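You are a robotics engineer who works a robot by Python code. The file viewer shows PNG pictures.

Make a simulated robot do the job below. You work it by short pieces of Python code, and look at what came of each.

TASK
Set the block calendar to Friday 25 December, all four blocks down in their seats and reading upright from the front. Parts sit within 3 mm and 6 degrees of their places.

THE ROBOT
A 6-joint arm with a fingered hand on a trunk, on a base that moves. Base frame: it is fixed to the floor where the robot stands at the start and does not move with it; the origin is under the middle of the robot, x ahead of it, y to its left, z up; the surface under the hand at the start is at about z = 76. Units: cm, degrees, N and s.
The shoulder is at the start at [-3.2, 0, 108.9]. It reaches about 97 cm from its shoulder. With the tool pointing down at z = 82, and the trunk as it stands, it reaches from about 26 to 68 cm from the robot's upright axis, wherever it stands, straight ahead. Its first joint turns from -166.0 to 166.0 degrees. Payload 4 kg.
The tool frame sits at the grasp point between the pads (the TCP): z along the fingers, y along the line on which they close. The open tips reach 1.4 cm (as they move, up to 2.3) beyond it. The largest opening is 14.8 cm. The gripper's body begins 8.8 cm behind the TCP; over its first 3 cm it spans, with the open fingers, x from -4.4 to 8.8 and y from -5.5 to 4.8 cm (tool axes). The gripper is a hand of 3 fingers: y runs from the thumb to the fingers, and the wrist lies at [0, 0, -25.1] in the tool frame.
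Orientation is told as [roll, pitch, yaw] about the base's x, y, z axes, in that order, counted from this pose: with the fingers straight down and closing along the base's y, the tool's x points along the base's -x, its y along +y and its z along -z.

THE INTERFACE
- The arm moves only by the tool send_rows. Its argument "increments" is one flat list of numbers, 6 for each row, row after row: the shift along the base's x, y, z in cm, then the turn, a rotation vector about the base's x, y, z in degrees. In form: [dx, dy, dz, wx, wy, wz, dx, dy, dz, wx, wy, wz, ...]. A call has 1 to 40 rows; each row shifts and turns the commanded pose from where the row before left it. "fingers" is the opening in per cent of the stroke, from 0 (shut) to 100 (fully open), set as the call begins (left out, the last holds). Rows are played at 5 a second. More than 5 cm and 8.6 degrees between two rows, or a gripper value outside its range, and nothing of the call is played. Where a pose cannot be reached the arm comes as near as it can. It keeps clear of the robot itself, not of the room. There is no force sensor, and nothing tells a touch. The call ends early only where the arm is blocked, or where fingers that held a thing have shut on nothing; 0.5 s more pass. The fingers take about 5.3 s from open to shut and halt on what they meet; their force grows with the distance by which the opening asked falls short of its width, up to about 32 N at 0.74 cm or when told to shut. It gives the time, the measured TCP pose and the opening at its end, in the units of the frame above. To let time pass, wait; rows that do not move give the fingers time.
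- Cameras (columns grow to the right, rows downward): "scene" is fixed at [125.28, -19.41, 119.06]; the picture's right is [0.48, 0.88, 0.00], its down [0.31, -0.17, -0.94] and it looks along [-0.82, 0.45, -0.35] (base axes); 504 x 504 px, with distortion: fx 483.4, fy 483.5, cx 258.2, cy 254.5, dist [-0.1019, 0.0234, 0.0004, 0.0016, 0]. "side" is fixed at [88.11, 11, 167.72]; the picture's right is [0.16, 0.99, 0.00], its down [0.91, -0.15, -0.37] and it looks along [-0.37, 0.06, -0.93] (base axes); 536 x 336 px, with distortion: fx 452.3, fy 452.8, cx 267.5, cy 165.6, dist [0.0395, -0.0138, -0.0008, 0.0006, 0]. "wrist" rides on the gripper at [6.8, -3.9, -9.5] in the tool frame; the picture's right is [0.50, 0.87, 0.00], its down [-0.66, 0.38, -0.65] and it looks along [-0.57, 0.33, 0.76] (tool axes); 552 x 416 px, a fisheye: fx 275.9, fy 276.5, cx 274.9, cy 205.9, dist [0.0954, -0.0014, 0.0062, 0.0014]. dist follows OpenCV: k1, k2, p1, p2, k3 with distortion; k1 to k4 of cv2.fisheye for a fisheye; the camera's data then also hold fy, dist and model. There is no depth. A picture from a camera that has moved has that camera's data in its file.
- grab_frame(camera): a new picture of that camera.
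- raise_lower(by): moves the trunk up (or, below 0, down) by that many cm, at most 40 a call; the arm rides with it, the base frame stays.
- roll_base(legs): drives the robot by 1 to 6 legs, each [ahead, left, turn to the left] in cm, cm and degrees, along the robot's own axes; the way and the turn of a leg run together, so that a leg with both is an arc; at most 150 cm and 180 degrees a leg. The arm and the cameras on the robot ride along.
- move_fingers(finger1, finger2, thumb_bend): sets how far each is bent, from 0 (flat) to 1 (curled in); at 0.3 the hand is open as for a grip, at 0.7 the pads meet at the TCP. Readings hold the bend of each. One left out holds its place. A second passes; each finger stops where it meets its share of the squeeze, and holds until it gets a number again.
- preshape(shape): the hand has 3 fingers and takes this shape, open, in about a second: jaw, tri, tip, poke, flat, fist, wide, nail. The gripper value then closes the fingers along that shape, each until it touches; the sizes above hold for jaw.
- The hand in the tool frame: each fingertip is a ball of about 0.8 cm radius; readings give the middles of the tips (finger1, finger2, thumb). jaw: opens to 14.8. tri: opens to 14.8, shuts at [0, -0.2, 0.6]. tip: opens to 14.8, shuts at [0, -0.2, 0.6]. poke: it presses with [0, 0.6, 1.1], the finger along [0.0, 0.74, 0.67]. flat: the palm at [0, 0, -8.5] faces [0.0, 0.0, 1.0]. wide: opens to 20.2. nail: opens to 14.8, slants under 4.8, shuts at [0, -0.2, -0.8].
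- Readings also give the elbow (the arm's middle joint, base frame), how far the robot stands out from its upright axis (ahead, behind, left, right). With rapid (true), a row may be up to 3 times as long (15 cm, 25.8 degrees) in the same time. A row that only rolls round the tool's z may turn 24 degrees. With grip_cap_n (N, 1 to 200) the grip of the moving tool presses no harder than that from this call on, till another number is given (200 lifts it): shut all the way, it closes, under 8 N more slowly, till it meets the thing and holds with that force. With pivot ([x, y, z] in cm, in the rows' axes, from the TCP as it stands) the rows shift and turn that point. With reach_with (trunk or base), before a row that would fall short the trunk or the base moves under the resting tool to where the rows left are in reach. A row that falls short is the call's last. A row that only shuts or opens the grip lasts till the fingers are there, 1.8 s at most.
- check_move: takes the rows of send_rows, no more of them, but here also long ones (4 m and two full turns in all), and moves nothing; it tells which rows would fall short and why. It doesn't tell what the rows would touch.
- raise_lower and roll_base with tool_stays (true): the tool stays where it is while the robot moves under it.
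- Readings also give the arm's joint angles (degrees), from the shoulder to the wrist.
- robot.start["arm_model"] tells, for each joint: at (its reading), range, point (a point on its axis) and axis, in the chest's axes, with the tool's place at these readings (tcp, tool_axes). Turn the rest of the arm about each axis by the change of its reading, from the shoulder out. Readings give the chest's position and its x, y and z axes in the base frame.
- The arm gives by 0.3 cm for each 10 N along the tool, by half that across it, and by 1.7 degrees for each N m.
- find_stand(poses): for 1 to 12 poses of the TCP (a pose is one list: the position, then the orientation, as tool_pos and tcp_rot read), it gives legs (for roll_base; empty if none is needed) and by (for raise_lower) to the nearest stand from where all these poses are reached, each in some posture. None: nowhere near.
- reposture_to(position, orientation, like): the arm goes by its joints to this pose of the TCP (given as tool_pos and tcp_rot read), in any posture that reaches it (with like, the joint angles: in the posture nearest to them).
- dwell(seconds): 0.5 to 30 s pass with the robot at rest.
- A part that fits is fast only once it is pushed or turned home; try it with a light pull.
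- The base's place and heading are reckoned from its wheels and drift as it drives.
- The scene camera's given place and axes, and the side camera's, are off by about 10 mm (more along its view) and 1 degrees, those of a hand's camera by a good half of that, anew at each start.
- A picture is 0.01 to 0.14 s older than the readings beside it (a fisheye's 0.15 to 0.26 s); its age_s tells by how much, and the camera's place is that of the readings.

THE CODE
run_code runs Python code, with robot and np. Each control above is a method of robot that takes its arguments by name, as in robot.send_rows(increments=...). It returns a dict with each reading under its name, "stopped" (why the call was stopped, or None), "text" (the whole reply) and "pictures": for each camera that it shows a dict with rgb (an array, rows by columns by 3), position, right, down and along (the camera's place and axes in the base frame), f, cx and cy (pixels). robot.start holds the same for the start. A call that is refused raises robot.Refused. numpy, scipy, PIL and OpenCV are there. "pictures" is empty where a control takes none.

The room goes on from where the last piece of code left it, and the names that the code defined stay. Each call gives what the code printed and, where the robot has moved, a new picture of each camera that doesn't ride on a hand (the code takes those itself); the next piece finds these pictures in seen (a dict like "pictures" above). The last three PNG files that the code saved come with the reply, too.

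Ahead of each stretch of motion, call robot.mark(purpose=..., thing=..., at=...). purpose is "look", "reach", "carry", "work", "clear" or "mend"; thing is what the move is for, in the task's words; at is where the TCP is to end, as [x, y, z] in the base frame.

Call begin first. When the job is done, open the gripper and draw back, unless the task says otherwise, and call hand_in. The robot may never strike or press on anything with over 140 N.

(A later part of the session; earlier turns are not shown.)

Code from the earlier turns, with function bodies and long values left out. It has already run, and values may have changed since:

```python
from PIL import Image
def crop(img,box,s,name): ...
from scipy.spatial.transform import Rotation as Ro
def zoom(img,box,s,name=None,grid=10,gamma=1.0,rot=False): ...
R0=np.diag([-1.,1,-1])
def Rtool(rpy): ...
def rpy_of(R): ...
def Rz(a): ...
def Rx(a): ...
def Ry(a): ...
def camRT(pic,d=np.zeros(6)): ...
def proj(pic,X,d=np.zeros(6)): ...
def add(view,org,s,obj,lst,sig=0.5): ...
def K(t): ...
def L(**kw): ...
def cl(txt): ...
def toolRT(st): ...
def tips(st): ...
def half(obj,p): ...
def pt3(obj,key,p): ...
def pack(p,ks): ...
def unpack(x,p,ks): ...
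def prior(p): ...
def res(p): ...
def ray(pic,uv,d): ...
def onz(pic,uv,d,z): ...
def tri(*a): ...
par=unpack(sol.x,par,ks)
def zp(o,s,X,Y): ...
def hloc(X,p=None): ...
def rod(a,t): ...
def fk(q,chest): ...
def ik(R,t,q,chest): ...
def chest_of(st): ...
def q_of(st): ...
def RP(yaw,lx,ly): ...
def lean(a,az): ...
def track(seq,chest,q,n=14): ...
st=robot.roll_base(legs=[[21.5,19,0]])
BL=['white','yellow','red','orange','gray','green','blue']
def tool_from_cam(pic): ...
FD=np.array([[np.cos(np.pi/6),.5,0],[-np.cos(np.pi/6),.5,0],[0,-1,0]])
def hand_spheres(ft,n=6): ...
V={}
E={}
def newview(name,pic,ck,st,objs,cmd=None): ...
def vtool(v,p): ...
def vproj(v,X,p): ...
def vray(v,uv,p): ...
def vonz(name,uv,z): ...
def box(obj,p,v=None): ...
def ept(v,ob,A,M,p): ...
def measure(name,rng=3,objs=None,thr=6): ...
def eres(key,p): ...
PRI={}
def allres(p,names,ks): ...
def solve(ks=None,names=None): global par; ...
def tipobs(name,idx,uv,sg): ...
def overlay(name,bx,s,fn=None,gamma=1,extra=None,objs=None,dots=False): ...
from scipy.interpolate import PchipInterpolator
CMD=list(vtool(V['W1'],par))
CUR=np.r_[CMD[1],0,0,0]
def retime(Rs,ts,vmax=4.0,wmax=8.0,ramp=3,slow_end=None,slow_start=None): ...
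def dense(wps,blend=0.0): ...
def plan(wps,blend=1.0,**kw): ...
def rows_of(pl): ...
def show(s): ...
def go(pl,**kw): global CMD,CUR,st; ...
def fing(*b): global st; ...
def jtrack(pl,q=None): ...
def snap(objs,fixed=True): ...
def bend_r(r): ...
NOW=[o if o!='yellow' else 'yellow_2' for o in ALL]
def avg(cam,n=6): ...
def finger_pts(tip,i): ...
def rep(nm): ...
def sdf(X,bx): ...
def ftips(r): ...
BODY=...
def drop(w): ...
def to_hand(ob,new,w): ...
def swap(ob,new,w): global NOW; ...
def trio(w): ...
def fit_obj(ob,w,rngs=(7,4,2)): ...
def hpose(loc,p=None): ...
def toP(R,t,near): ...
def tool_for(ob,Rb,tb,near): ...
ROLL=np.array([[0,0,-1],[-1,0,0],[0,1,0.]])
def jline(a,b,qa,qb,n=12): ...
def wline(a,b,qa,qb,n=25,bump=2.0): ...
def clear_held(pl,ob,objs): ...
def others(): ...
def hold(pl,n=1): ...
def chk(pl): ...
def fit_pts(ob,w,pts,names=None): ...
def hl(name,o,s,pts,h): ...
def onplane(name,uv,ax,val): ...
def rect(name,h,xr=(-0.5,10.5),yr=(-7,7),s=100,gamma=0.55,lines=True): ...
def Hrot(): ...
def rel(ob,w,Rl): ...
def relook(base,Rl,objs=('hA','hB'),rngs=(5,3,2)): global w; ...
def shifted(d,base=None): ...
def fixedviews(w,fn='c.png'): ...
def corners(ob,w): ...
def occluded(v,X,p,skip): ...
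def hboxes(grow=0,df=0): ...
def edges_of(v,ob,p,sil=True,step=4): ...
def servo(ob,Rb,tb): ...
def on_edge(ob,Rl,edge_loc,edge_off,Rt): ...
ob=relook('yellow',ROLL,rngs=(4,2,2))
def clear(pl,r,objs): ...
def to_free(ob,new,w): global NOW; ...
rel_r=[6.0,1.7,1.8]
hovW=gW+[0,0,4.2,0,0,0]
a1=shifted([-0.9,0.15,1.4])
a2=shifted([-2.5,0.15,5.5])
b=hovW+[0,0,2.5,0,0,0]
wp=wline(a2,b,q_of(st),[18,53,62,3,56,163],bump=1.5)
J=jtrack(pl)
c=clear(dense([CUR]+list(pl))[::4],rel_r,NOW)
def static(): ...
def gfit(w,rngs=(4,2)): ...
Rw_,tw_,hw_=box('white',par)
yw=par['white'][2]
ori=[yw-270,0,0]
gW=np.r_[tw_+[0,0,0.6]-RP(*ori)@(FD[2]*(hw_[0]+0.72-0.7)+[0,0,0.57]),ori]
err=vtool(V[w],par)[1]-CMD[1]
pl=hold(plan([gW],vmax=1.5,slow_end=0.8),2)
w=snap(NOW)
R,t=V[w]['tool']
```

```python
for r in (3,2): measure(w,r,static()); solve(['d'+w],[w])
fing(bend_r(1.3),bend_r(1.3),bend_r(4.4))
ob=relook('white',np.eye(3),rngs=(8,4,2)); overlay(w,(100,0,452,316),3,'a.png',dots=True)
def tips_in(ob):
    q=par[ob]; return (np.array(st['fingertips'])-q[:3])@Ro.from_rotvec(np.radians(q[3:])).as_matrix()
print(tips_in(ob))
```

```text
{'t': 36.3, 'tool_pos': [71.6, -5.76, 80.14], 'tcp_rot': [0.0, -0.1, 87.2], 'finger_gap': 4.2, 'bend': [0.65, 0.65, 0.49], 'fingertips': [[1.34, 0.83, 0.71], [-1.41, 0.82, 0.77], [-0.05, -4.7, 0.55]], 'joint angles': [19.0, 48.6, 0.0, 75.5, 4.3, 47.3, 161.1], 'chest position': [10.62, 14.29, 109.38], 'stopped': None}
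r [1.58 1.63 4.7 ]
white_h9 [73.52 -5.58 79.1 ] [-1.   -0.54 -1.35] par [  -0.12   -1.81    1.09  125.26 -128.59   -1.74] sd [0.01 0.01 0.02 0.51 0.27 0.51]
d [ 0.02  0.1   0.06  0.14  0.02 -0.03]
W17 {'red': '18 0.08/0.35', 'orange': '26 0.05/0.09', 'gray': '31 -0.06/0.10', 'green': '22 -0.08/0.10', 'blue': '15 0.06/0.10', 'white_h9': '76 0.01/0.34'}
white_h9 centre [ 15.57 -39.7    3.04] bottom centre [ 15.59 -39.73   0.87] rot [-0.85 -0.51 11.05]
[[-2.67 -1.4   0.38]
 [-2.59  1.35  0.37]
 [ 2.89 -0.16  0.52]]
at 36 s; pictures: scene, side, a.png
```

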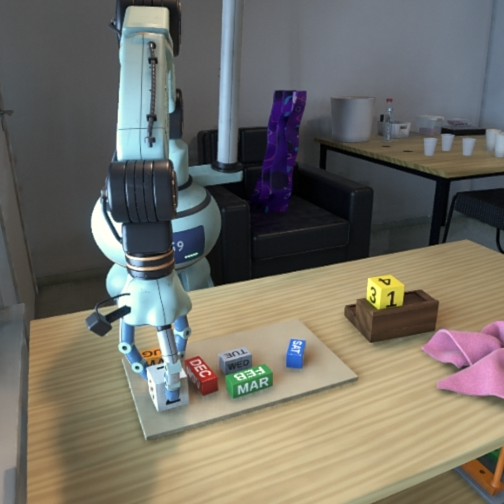

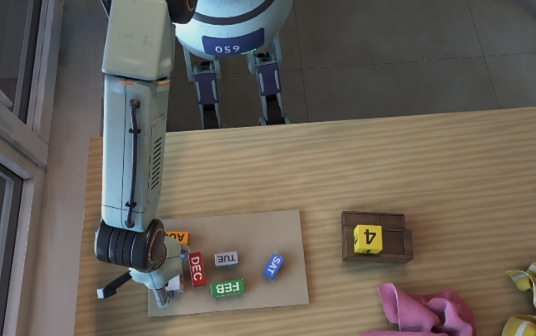

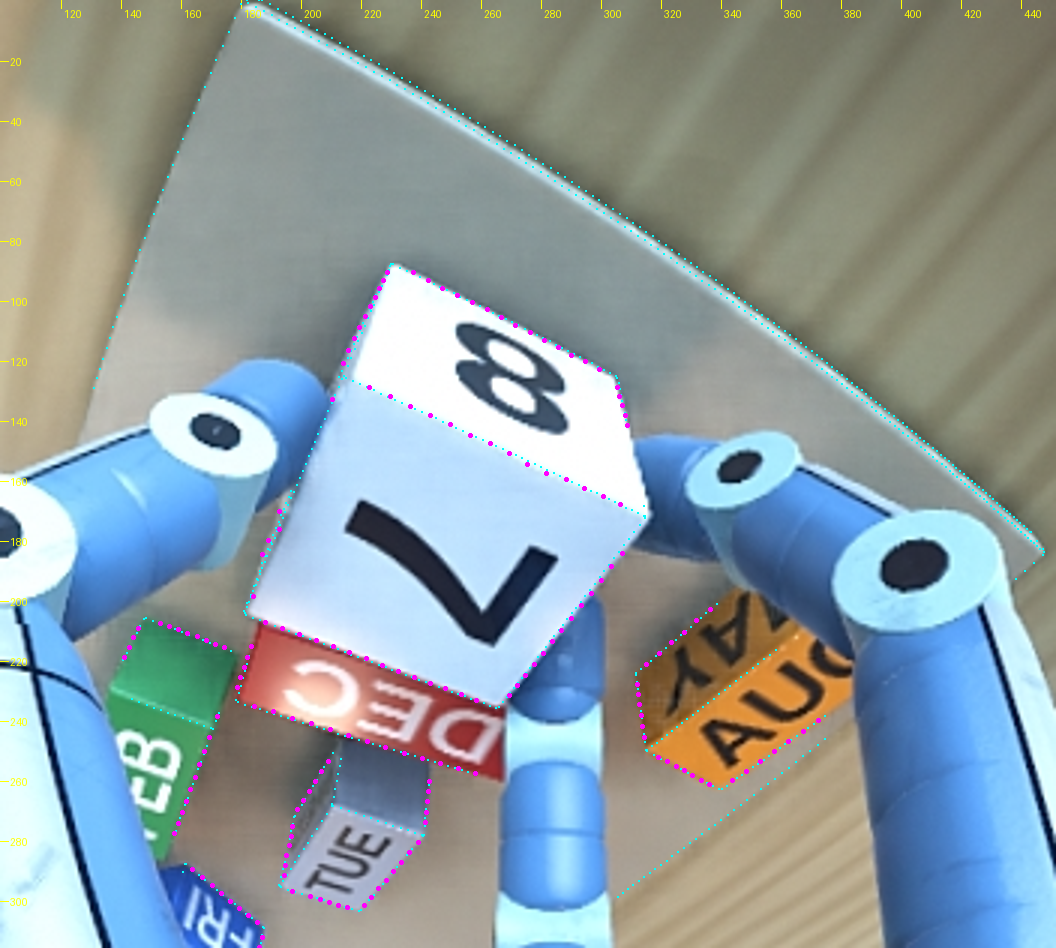

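```python
for k in [k for k in E if k[1]==ob]: E.pop(k)
PRI[ob]=(par[ob].copy(),np.ones(6))
RW=Rz(180); hc=par['dims'][0]/2
tgt=tool_for(ob,Hrot()@RW,hpose([6.85,2.75,6.6+hc]),CUR[3]+170); print(tgt)
a=CUR+[0,0,5,0,0,0]; b=tgt+[0,0,4.6,0,0,0]; m=a+(b-a)*0.8; m[2]=b[2]+0.5; m[3]=b[3]-12
pl=hold(plan([a,m,b,tgt],blend=0.8,slow_start=1.2,slow_end=0.8),2); print(len(pl),jtrack(pl)[-1].round(0))
dn=dense([CUR]+list(pl))[::4]; c1=clear(dn,[1.5,1.5,4.7],others()); c2=clear_held(dn[8:],ob,others()); print(c1,c2)
if chk(pl) and min(c1.values())>0.5 and min(c2.values())>0.5:
    robot.mark(purpose='carry',thing='white number block (2)',at=[float(x) for x in tgt[:3]-[0,0,1.55]])
    go(pl); ob=relook('white',RW,rngs=(8,4,2)); print(corners(ob,w),tips_in(ob))
    overlay(w,(100,0,452,316),3,'a.png',gamma=0.7,dots=True); rect(w,5.45,(3.5,10.5)).save('b.png'); fixedviews(w)
```

```text
[  75.87   37.45   85.92 -103.89   -0.16    1.19]
31 [-21.  52.  58.  -5.  62.  37.   0.]
{'yellow_f': 0.95, 'red': 1.4, 'orange': 3.03, 'gray': 5.61, 'green': 5.53, 'blue': 6.82, 'board': 1.97, 'table': 2.82, 'holder': 3.08} {'yellow_f': 0.92, 'red': 2.17, 'orange': 4.67, 'gray': 3.72, 'green': 3.41, 'blue': 5.02, 'board': 3.7, 'hA': 4.98, 'hB': 1.47, 'hC': 1.04}
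every row is in reach
{'t': 42.5, 'tool_pos': [75.89, 37.29, 85.74], 'tcp_rot': [0.3, -0.9, -104.0], 'finger_gap': 4.19, 'bend': [0.65, 0.66, 0.49], 'fingertips': [[1.34, 0.83, 0.71], [-1.31, 0.74, 0.71], [-0.01, -4.75, 0.64]], 'joint angles': [-20.9, 51.7, 0.0, 58.5, -4.8, 61.6, 36.9], 'chest position': [10.62, 14.29, 109.38], 'stopped': None}
rows 31 err [ 0.02 -0.16 -0.18] [ 0.24  0.08 -0.11]
white_h10 [73.76 37.56 84.69] [ -0.16   0.01 165.79] par [  -0.12   -2.      1.14  127.08 -126.78   -1.45] sd [0.01 0.01 0.02 0.45 0.25 0.46]
d [-0.16  0.05  0.09  0.06 -0.04 -0.1 ]
W18 {'yellow_f': '31 0.04/0.24', 'red': '20 -0.16/0.23', 'gray': '17 -0.07/0.25', 'green': '13 -0.20/0.25', 'blue': '28 -0.19/0.19', 'hA': '18 0.13/0.22', 'hB': '10 0.28/0.31', 'white_h10': '79 -0.03/0.17'}
white_h10 centre [6.57 2.49 8.64] bottom centre [6.57 2.49 6.46] rot [ 0.14 -0.03 -1.83]
[[4.33 0.39 6.46]
 [4.47 4.74 6.47]
 [8.67 0.25 6.46]
 [8.81 4.6  6.47]] [[-2.82 -1.47  0.41]
 [-2.74  1.18  0.46]
 [ 2.75 -0.11  0.48]]
at 43 s; pictures: scene, side, a.png, b.png, c.png
```

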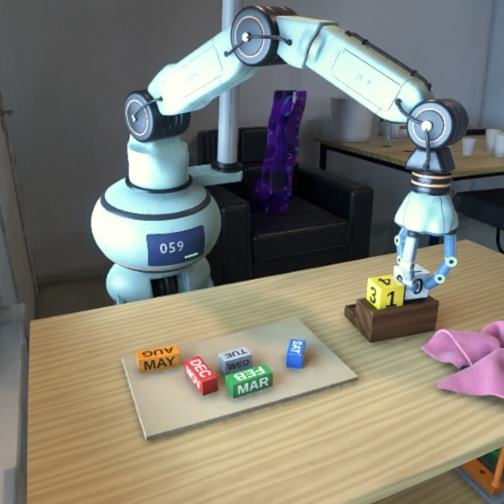

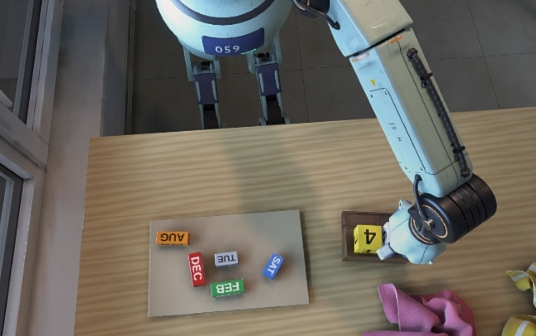

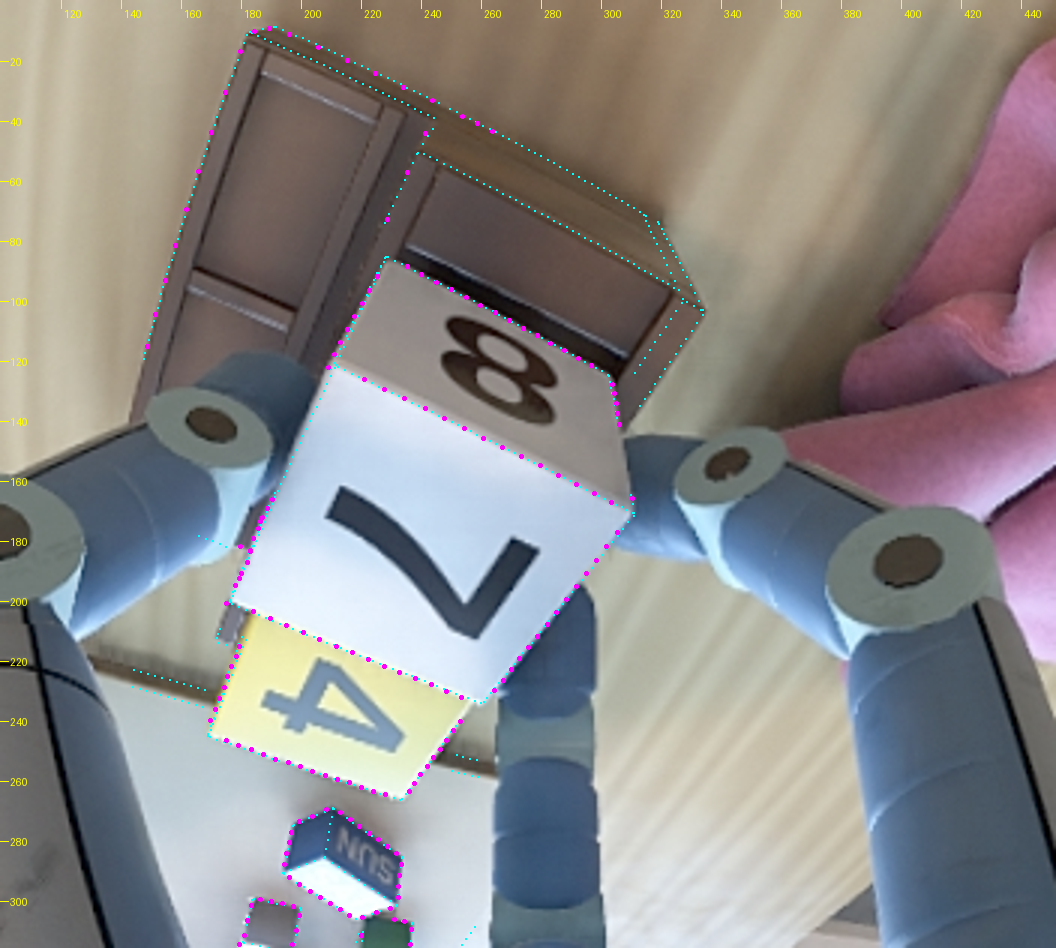

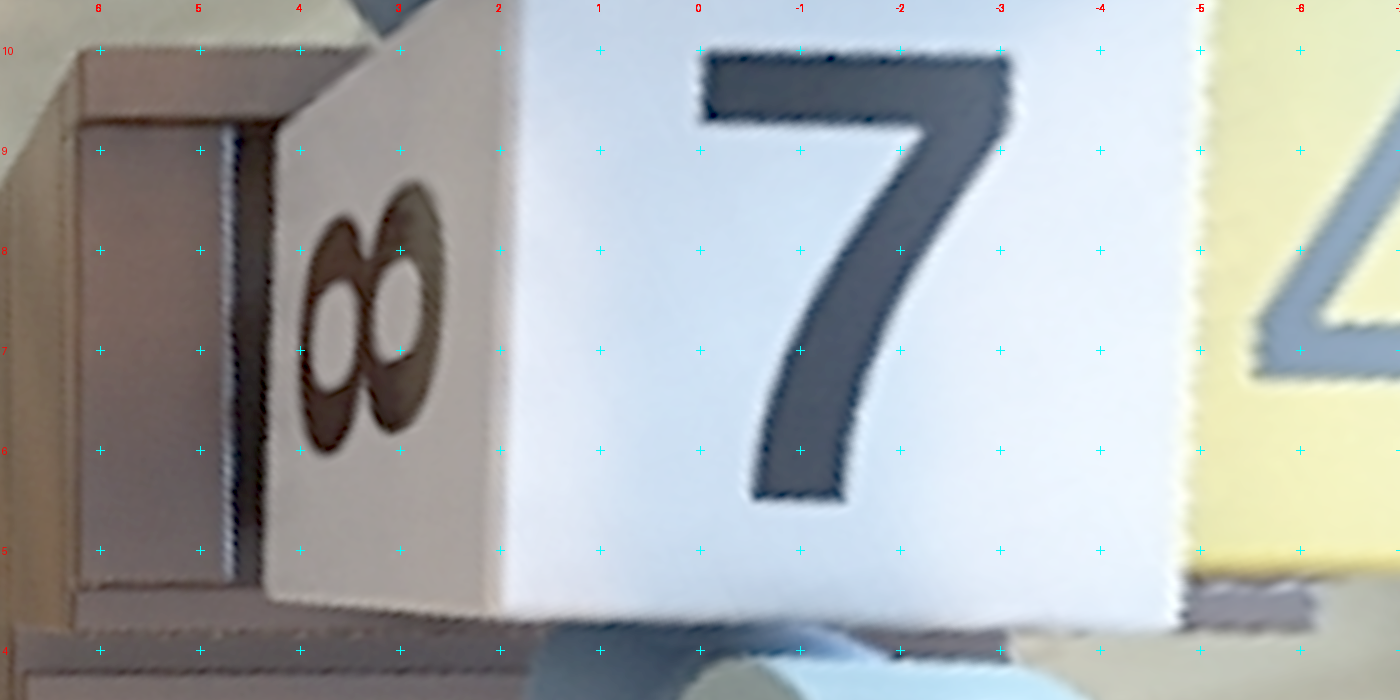

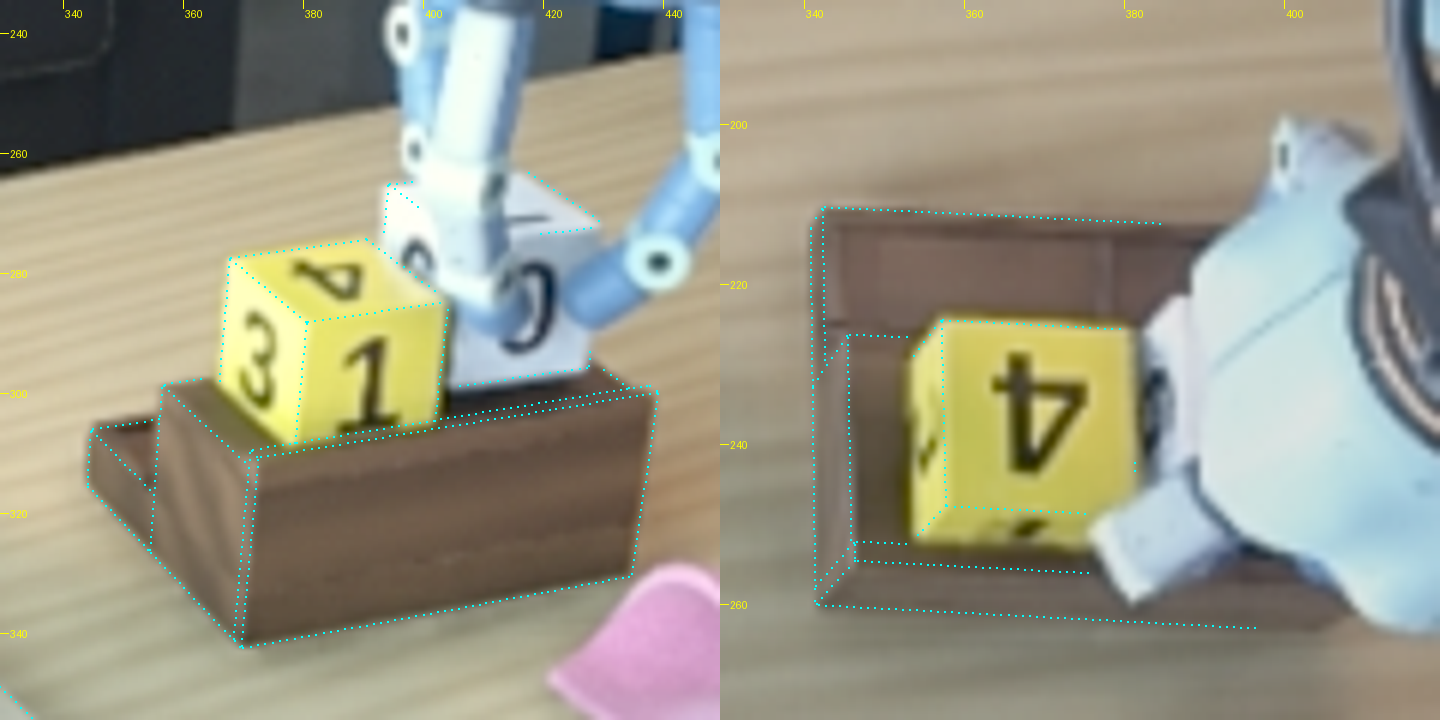

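```python
def glide(tgt,n=3,h=2):
    s=np.linspace(0,1,n+1)[1:]; s=s*s*(3-2*s)*.5+s*.5; return hold(CUR+(tgt-CUR)*s[:,None],h)
rect(w,2.05,(-0.5,4.5)).save('c.png')
go(glide(servo(ob,Hrot()@RW,hpose([6.88,2.45,6.1+hc])),2))
ob=relook('white',RW,rngs=(3,2)); print(corners(ob,w))
overlay(w,(100,0,452,316),3,'a.png',gamma=0.7,dots=True); rect(w,5.45,(3.5,10.5)).save('b.png')
```

```text
{'t': 43.4, 'tool_pos': [76.23, 37.25, 85.48], 'tcp_rot': [0.2, -1.4, -102.1], 'finger_gap': 4.19, 'bend': [0.65, 0.66, 0.49], 'fingertips': [[1.34, 0.83, 0.71], [-1.31, 0.74, 0.71], [-0.01, -4.75, 0.64]], 'joint angles': [-20.9, 52.8, 0.0, 56.8, -5.1, 62.5, 35.2], 'chest position': [10.61, 14.29, 109.38], 'stopped': None}
rows 4 err [ 0.06 -0.16 -0.07] [-0.1   0.23 -0.04]
white_h11 [74.05 37.47 84.36] [  0.32   0.06 167.63] par [  -0.11   -2.01    1.12  127.01 -126.69   -1.29] sd [0.01 0.01 0.02 0.43 0.24 0.44]
d [-0.09  0.    0.03  0.01 -0.02 -0.09]
W19 {'yellow_f': '33 -0.11/0.25', 'red': '16 -0.24/0.27', 'gray': '15 -0.23/0.29', 'green': '13 -0.13/0.31', 'blue': '28 -0.15/0.15', 'hA': '15 0.17/0.17', 'hB': '9 -0.21/0.39', 'white_h11': '79 0.00/0.13'}
white_h11 centre [6.87 2.46 8.31] bottom centre [6.87 2.45 6.13] rot [-0.33 -0.08  0.01]
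[[4.7  4.62 6.12]
 [4.7  0.28 6.14]
 [9.05 4.62 6.12]
 [9.05 0.28 6.15]]
at 43 s; pictures: scene, side, c.png, a.png, b.png
```

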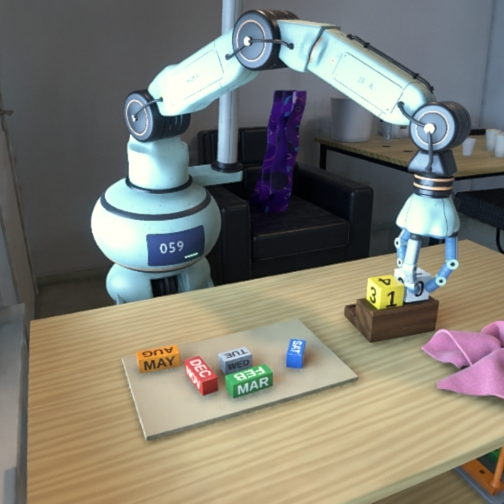

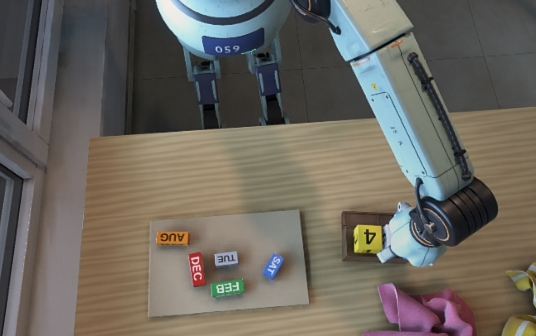

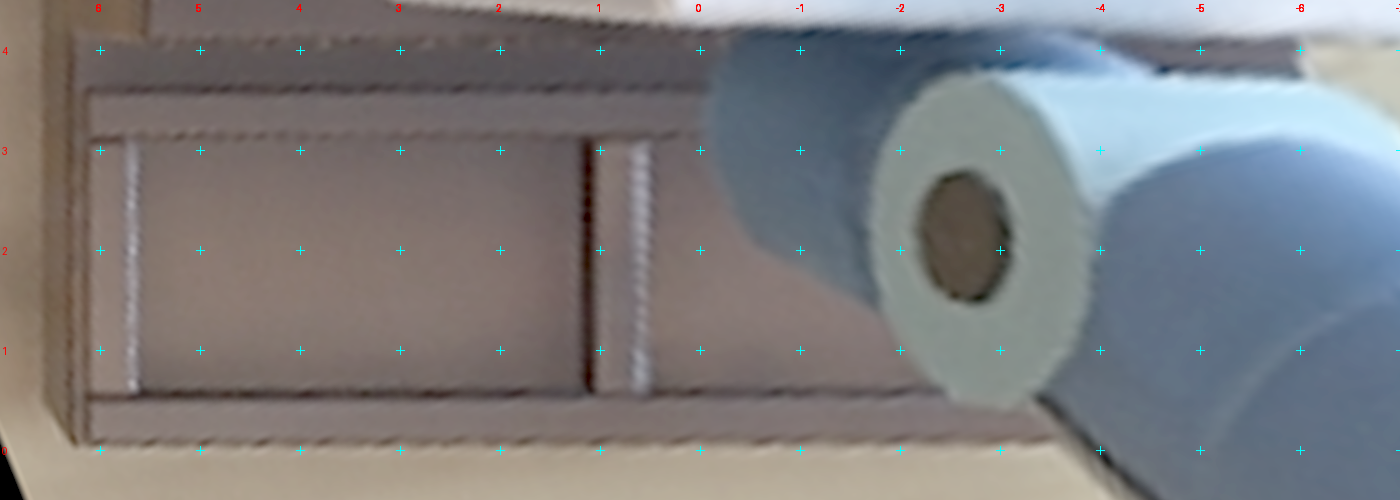

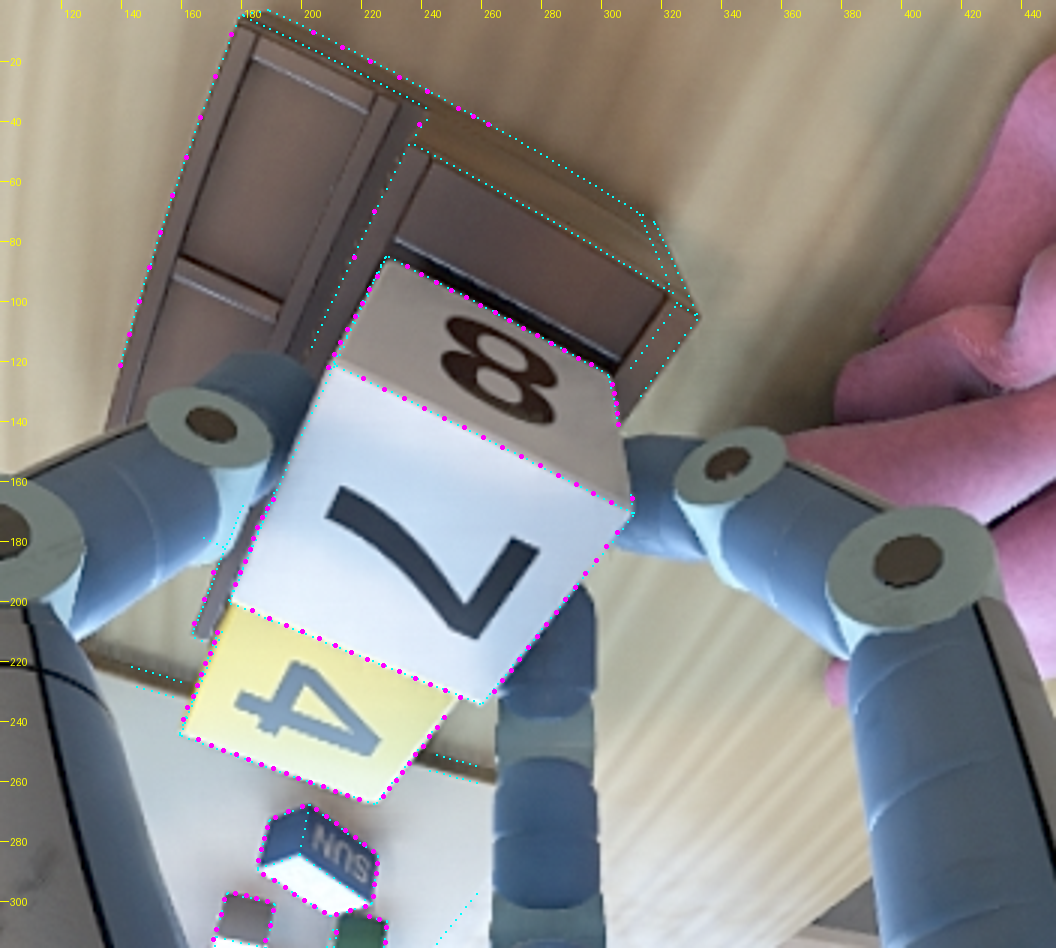

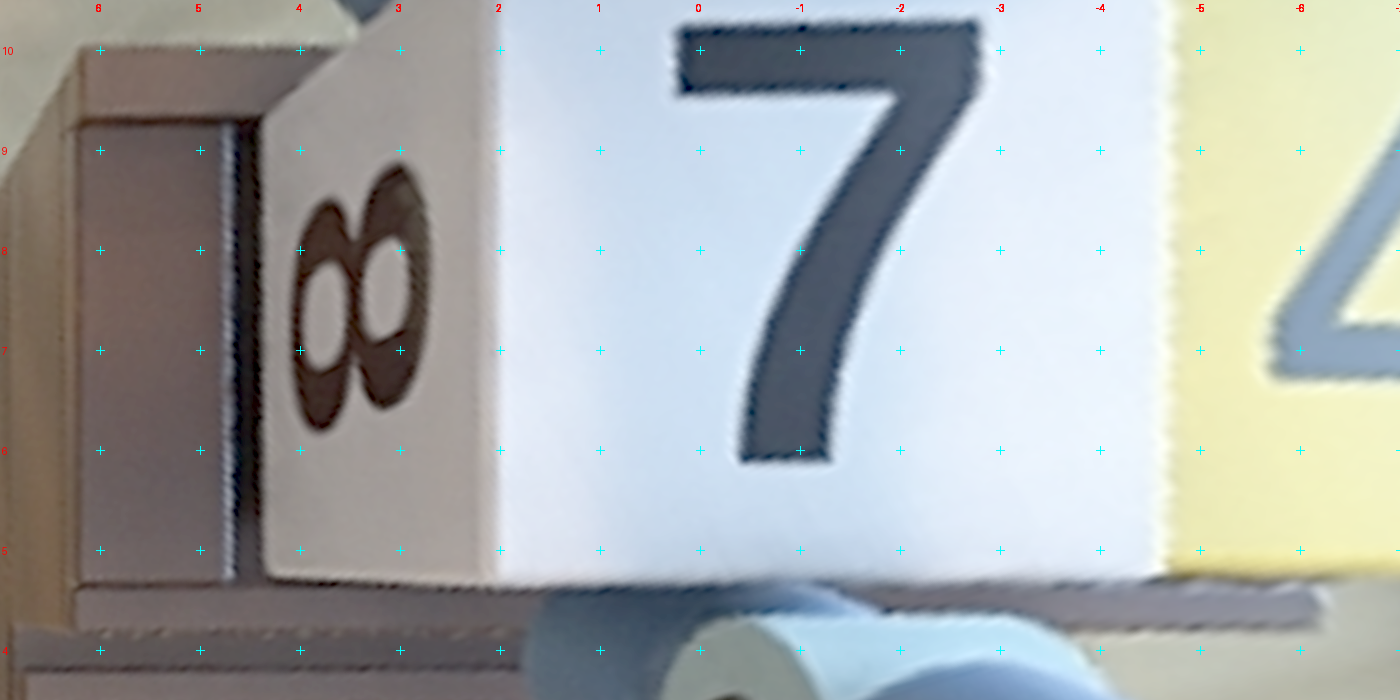

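```python
go(glide(shifted([0.03,-0.02,-1.07]),5))
ob=relook('white',RW,rngs=(6,3,2)); print(corners(ob,w))
overlay(w,(100,0,452,316),3,'a.png',gamma=0.7,dots=True); fixedviews(w)
```

```text
{'t': 44.9, 'tool_pos': [76.31, 37.23, 84.32], 'tcp_rot': [0.1, -1.4, -102.1], 'finger_gap': 4.19, 'bend': [0.65, 0.66, 0.49], 'fingertips': [[1.34, 0.83, 0.71], [-1.31, 0.74, 0.71], [-0.01, -4.75, 0.64]], 'joint angles': [-20.9, 53.9, 0.0, 56.5, -5.1, 61.9, 35.2], 'chest position': [10.61, 14.28, 109.39], 'stopped': None}
rows 7 err [ 0.11 -0.15 -0.16] [-0.08  0.33 -0.04]
white_h12 [74.07 37.53 83.35] [ -0.87  -0.09 167.65] par [  -0.12   -2.      1.09  126.46 -126.28   -2.68] sd [0.02 0.01 0.02 0.49 0.26 0.44]
d [-0.2   0.07  0.15  0.06 -0.13 -0.12]
W20 {'yellow_f': '53 0.04/0.23', 'red': '12 -0.16/0.29', 'gray': '13 -0.29/0.31', 'green': '12 -0.24/0.27', 'blue': '22 -0.11/0.12', 'hA': '16 0.08/0.14', 'hB': '12 -0.51/0.51', 'white_h12': '65 -0.04/0.18'}
white_h12 centre [6.88 2.53 7.31] bottom centre [6.88 2.56 5.13] rot [0.87 0.09 0.03]
[[4.71 4.73 5.17]
 [4.71 0.39 5.1 ]
 [9.05 4.74 5.16]
 [9.06 0.39 5.1 ]]
at 45 s; pictures: scene, side, a.png, c.png
```

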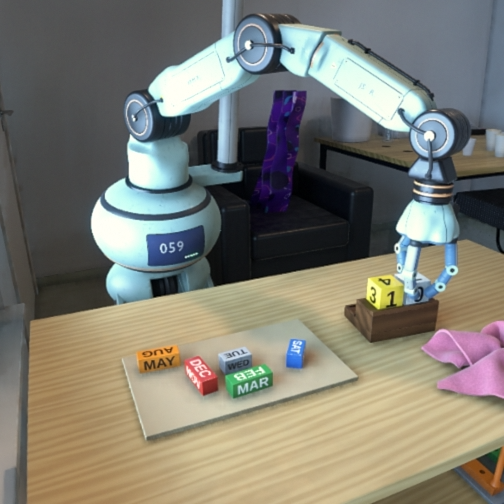

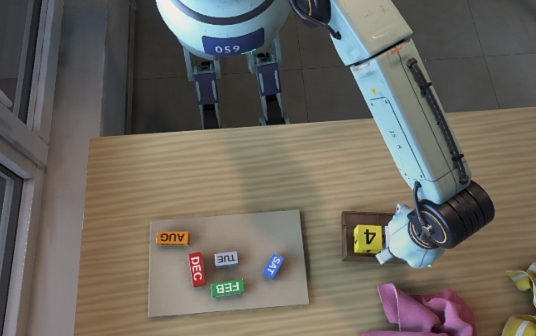

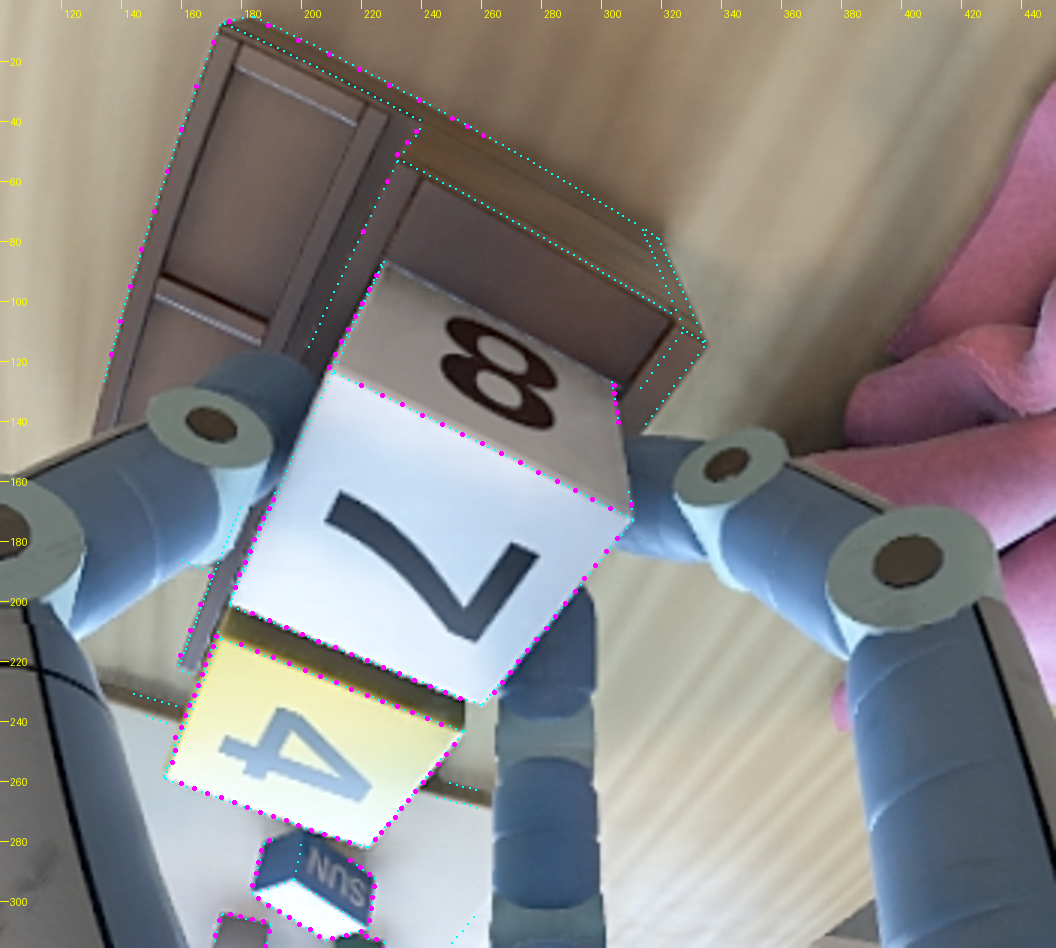

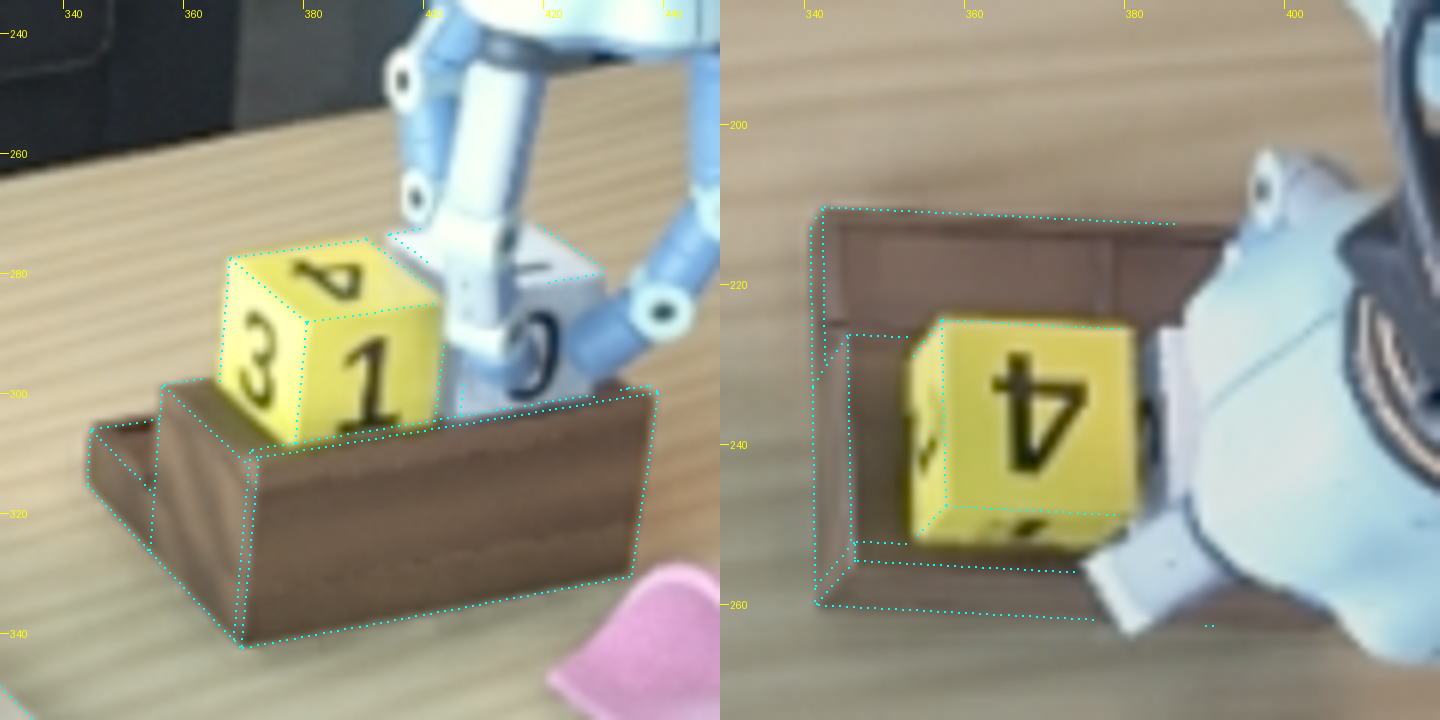

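```python
v=V[w]
def thumb_pt(uv):
    o,d=ray(v['pic'],uv,par['cw']); X=o+d[0]*(0.87-o[0])/d[0][0]; return np.array([-X[1],X[2]])
FT=[]
for r,a,b in [(0.61,(181,192),(252,174)),(1.02,(171.5,188.5),(237,165)),(2.48,(138,180.5),(214,158.5)),(5.7,(82.5,176.5),(150.5,133.5)),(8.17,(91,176.3),(104.3,113.5))]:
    j2,j3=thumb_pt(a),thumb_pt(b); f=finger_pts(np.array([0,-r,.57]),2); print(r,j2,j3,np.linalg.norm(j3-j2).round(2),np.linalg.norm(j3-[r,.57]).round(2),'model',f[1,1:],f[2,1:]); FT.append([r,*j2,*j3])
solve()
for k in ['cw','zt','zb','dims','holder','hd','red','green','gray','orange','blue']: print(k,par[k])
rel(ob,w,RW); rel('yellow_f',w,ROLL)
im=Image.new('RGB',(1400,1500))
for i,nm in enumerate(['W7','W14','W19']): im.paste(rect(nm,2.05,(-0.5,4.5)),(0,500*i))
im.save('a.png')
```

```text
0.61 [ 4.12 -3.92] [ 1.89 -1.36] 3.4 2.31 model [-3.83 -3.88] [-2.12 -0.93]
1.02 [ 4.43 -3.94] [ 2.55 -1.22] 3.3 2.36 model [-4.19 -3.9 ] [-2.55 -0.94]
2.48 [ 5.4  -4.19] [ 3.48 -1.48] 3.32 2.28 model [-5.27 -4.13] [-3.96 -1.07]
5.7 [ 6.77 -4.9 ] [ 5.95 -1.69] 3.31 2.27 model [-6.63 -4.82] [-6.47 -1.47]
8.17 [ 6.58 -4.77] [ 7.77 -1.71] 3.28 2.32 model [-6.41 -4.68] [-7.66 -1.39]
cw [-0.35  0.59 -0.57  0.18  0.14  0.14]
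zt [76.01]
zb [76.82]
dims [4.37 2.36 6.13 4.35]
holder [ 66.84  36.51 -12.35]
hd [12.57  9.85  4.2   1.96  5.55  5.94]
red [72.35 -0.43  2.26]
green [76.85  4.97 -1.22]
gray [71.4   5.47 -2.12]
orange [ 65.46  -4.49 -10.17]
blue [ 74.23  14.3  -40.27]
white_h12 centre [6.9  2.52 7.26] bottom centre [6.9  2.55 5.07] rot [0.85 0.04 0.2 ]
yellow_f centre [ 6.96 -2.58  7.21] bottom centre [ 6.96 -2.58  5.03] rot [ 0.07  0.2  -0.22]
at 45 s; pictures: a.png
```

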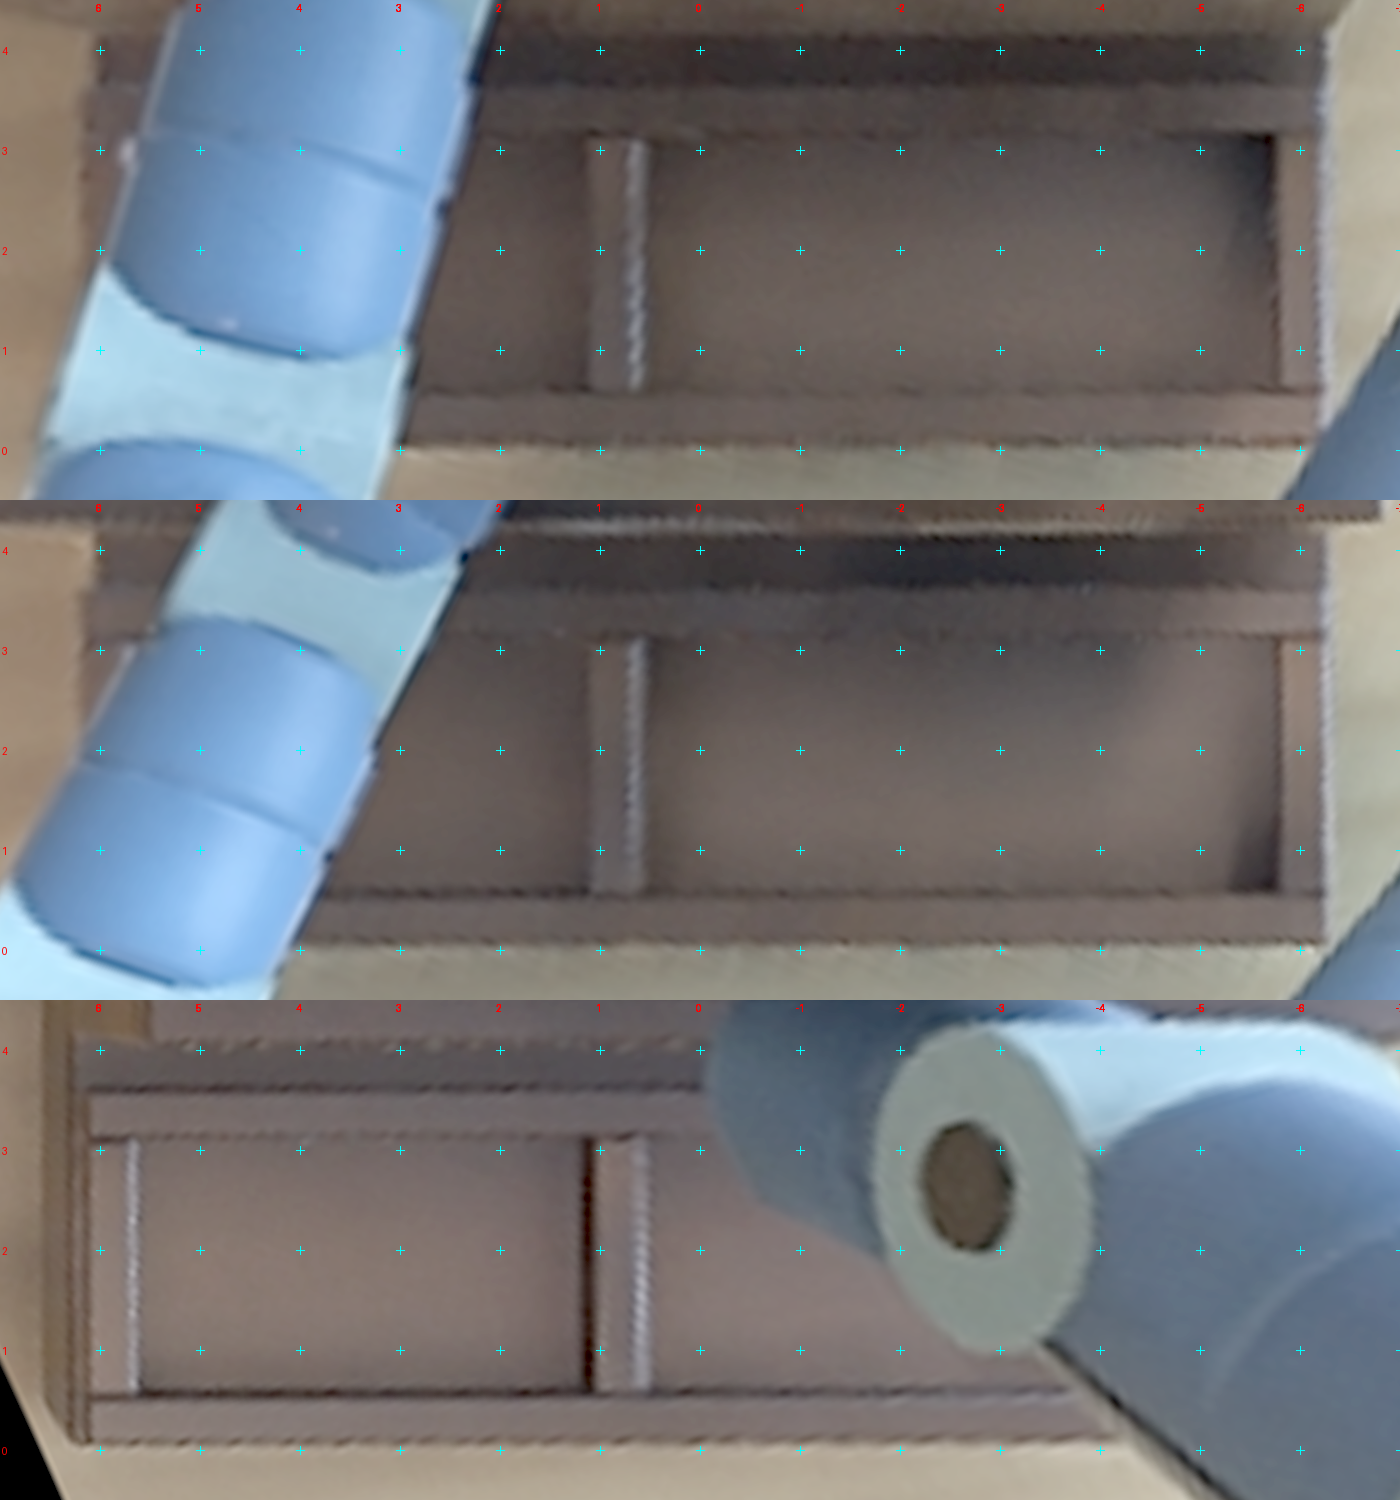

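```python
FT=np.array(FT); FT[0,3]=2.05; FT[1,3:]=[2.42,-1.28]
FI=PchipInterpolator(FT[:,0],FT[:,1:],extrapolate=True)
def finger_pts(tip,i):
    r=tip@FD[i]; j=FI(r); return np.array([FD[i]*a+[0,0,z] for a,z in [(3.7,-8.9),j[:2],j[2:],(r,tip[2])]])
def hboxes(grow=0,df=0):
    Wh=6.25; h1=2.03; B=[(0.05,9.8,-Wh,Wh,1.66+df),(4.17,9.8,-Wh,Wh,5.03+df),(0.08,.6,-Wh,Wh,h1),(3.15,3.65,-Wh,Wh,h1),(0.08,3.6,-Wh,-5.78,h1),(0.08,3.6,5.66,Wh,h1),(0.08,3.6,.58,1.1,h1),
       (4.17,4.67,-Wh,Wh,5.47),(9.2,9.8,-Wh,Wh,5.85),(4.17,9.8,-Wh,-4.82,5.47),(4.17,9.8,4.72,Wh,5.47),(4.17,9.8,-.3,.2,5.47)]
    return [(Hrot(),hpose([(a+b)/2,(c+d)/2,z/2]),np.array([b-a,d-c,z])/2+grow) for a,b,c,d,z in B]
RAD=np.tile(np.r_[np.full(6,.98),np.linspace(.98,.85,6),np.full(6,.81)],3)
HB=hboxes(); Rr,tr,hr=box('red',par); NB=[box(o,par) for o in['gray','green','orange','blue','board']]
def evalred(a,nB,uB,psi,rB,rC,phi=0,eps=0,verbose=False):
    # hand relative to the bar (bar axes: x long, y=u, z=n); psi turns the hand about its own axis
    R=Ro.from_rotvec(np.radians([-a,0,0])).as_matrix()@Ry(eps)@Rz(-150+psi)@R0
    t=np.array([-hr[0]-.66,uB-hr[1],nB-hr[2]])-R@(FD[1]*rB+[0,0,.57])
    rA=(hr[0]+.66-(t+R@[0,0,.57])[0])/(R@FD[0])[0]; r=np.array([rA,rB,rC]); T=ftips(r)@R.T+t
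    out=[]
    S=hand_spheres(ftips(r+[.8,.4,.0]))@R.T+t; X=S@Rr.T+tr; pk=[(sdf(X,b)-RAD).min() for b in NB]
    S=hand_spheres(ftips(r))@R.T+t; Rb=Hrot()@Ry(phi)@ROLL; tb=hpose(np.array([3.05-0.37*np.tan(np.radians(phi))*.5,-2.6,1.66])-Ry(phi)@[hr[1],0,-hr[1]])
    X=S@Rb.T+tb; pc=[min((sdf(X,b)-RAD).min() for b in HB),(X[:,2]-RAD).min()-par['zt'][0]]
    cC=(sdf(S[36:],(np.eye(3),np.zeros(3),hr))-RAD[36:]).min()
    if verbose: print('a',a,'psi',psi,'phi',phi,'r',r,'A',T[0,1:]+hr[1],'B',T[1,1:]+hr[1],'C',T[2]+hr,'pick',np.array(pk),'place',np.array(pc),'C-bar %.2f'%cC)
    return R,t,r
for a in(25,30,35):
    for phi in(0,8): evalred(a,1.95,1.05,0,.8,.8,phi,verbose=True)
print()
for a in(20,25,30,35):
    evalred(a,1.9,1.35,-5,.8,.8,0,verbose=True); evalred(a,1.9,1.35,5,.8,.8,0,verbose=True)
print()
for a in(20,25,30):
    evalred(a,1.9,1.35,-10,1.6,.8,0,verbose=True)
```

```text
a 25 psi 0 phi 0 r [7.05 0.8  0.8 ] A [1.68 1.66] B [1.05 1.95] C [-0.66  2.31  1.36] pick [1.68 0.41 0.48 9.43 0.55] place [-0.26  0.91] C-bar -0.15
a 25 psi 0 phi 8 r [7.05 0.8  0.8 ] A [1.68 1.66] B [1.05 1.95] C [-0.66  2.31  1.36] pick [1.68 0.41 0.48 9.43 0.55] place [0.13 1.92] C-bar -0.15
a 30 psi 0 phi 0 r [7.05 0.8  0.8 ] A [1.65 1.6 ] B [1.05 1.95] C [-0.66  2.25  1.26] pick [1.66 0.29 0.51 8.92 0.45] place [-0.18  1.38] C-bar -0.15
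a 30 psi 0 phi 8 r [7.05 0.8  0.8 ] A [1.65 1.6 ] B [1.05 1.95] C [-0.66  2.25  1.26] pick [1.66 0.29 0.51 8.92 0.45] place [0.13 2.16] C-bar -0.15
a 35 psi 0 phi 0 r [7.05 0.8  0.8 ] A [1.62 1.55] B [1.05 1.95] C [-0.66  2.19  1.16] pick [1.65 0.16 0.54 8.36 0.35] place [-0.13  1.85] C-bar -0.15
a 35 psi 0 phi 8 r [7.05 0.8  0.8 ] A [1.62 1.55] B [1.05 1.95] C [-0.66  2.19  1.16] pick [1.65 0.16 0.54 8.36 0.35] place [0.13 2.16] C-bar -0.15

a 20 psi -5 phi 0 r [7.02 0.8  0.8 ] A [1.39 1.89] B [1.35 1.9 ] C [-0.54  2.65  1.43] pick [1.4  0.94 0.5  9.58 0.62] place [-0.07  0.9 ] C-bar -0.20
a 20 psi 5 phi 0 r [7.14 0.8  0.8 ] A [2.62 1.44] B [1.35 1.9 ] C [-0.78  2.65  1.43] pick [ 1.84 -0.44  0.58  8.98  0.61] place [-0.12  0.62] C-bar 0.02
a 25 psi -5 phi 0 r [7.02 0.8  0.8 ] A [1.39 1.88] B [1.35 1.9 ] C [-0.54  2.6   1.32] pick [1.36 0.82 0.56 9.26 0.51] place [0.05 1.36] C-bar -0.22
a 25 psi 5 phi 0 r [7.14 0.8  0.8 ] A [2.57 1.33] B [1.35 1.9 ] C [-0.78  2.6   1.32] pick [ 1.82 -0.57  0.64  8.53  0.49] place [-0.01  1.08] C-bar 0.01
a 30 psi -5 phi 0 r [7.02 0.8  0.8 ] A [1.39 1.88] B [1.35 1.9 ] C [-0.54  2.55  1.21] pick [1.34 0.7  0.63 8.86 0.4 ] place [0.14 1.82] C-bar -0.24
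a 30 psi 5 phi 0 r [7.14 0.8  0.8 ] A [2.52 1.23] B [1.35 1.9 ] C [-0.78  2.55  1.21] pick [ 1.81 -0.7   0.69  8.07  0.38] place [0.1  1.56] C-bar -0.01
a 35 psi -5 phi 0 r [7.02 0.8  0.8 ] A [1.39 1.88] B [1.35 1.9 ] C [-0.54  2.48  1.11] pick [1.34 0.58 0.68 8.37 0.3 ] place [0.17 2.2 ] C-bar -0.26
a 35 psi 5 phi 0 r [7.14 0.8  0.8 ] A [2.45 1.13] B [1.35 1.9 ] C [-0.78  2.48  1.11] pick [ 1.81 -0.74  0.73  7.55  0.28] place [0.17 2.04] C-bar -0.02

a 20 psi -10 phi 0 r [6.52 1.6  0.8 ] A [1.44 1.87] B [1.35 1.9 ] C [0.09 3.21 1.22] pick [0.53 0.95 0.57 8.44 0.41] place [0.04 1.26] C-bar 0.03
a 25 psi -10 phi 0 r [6.52 1.6  0.8 ] A [1.43 1.86] B [1.35 1.9 ] C [0.09 3.14 1.06] pick [0.53 0.84 0.64 8.13 0.25] place [0.14 1.72] C-bar -0.03
a 30 psi -10 phi 0 r [6.52 1.6  0.8 ] A [1.43 1.85] B [1.35 1.9 ] C [0.09 3.06 0.91] pick [0.53 0.72 0.67 7.75 0.1 ] place [0.17 2.17] C-bar -0.11
at 45 s; pictures: none, as the robot has not moved
```

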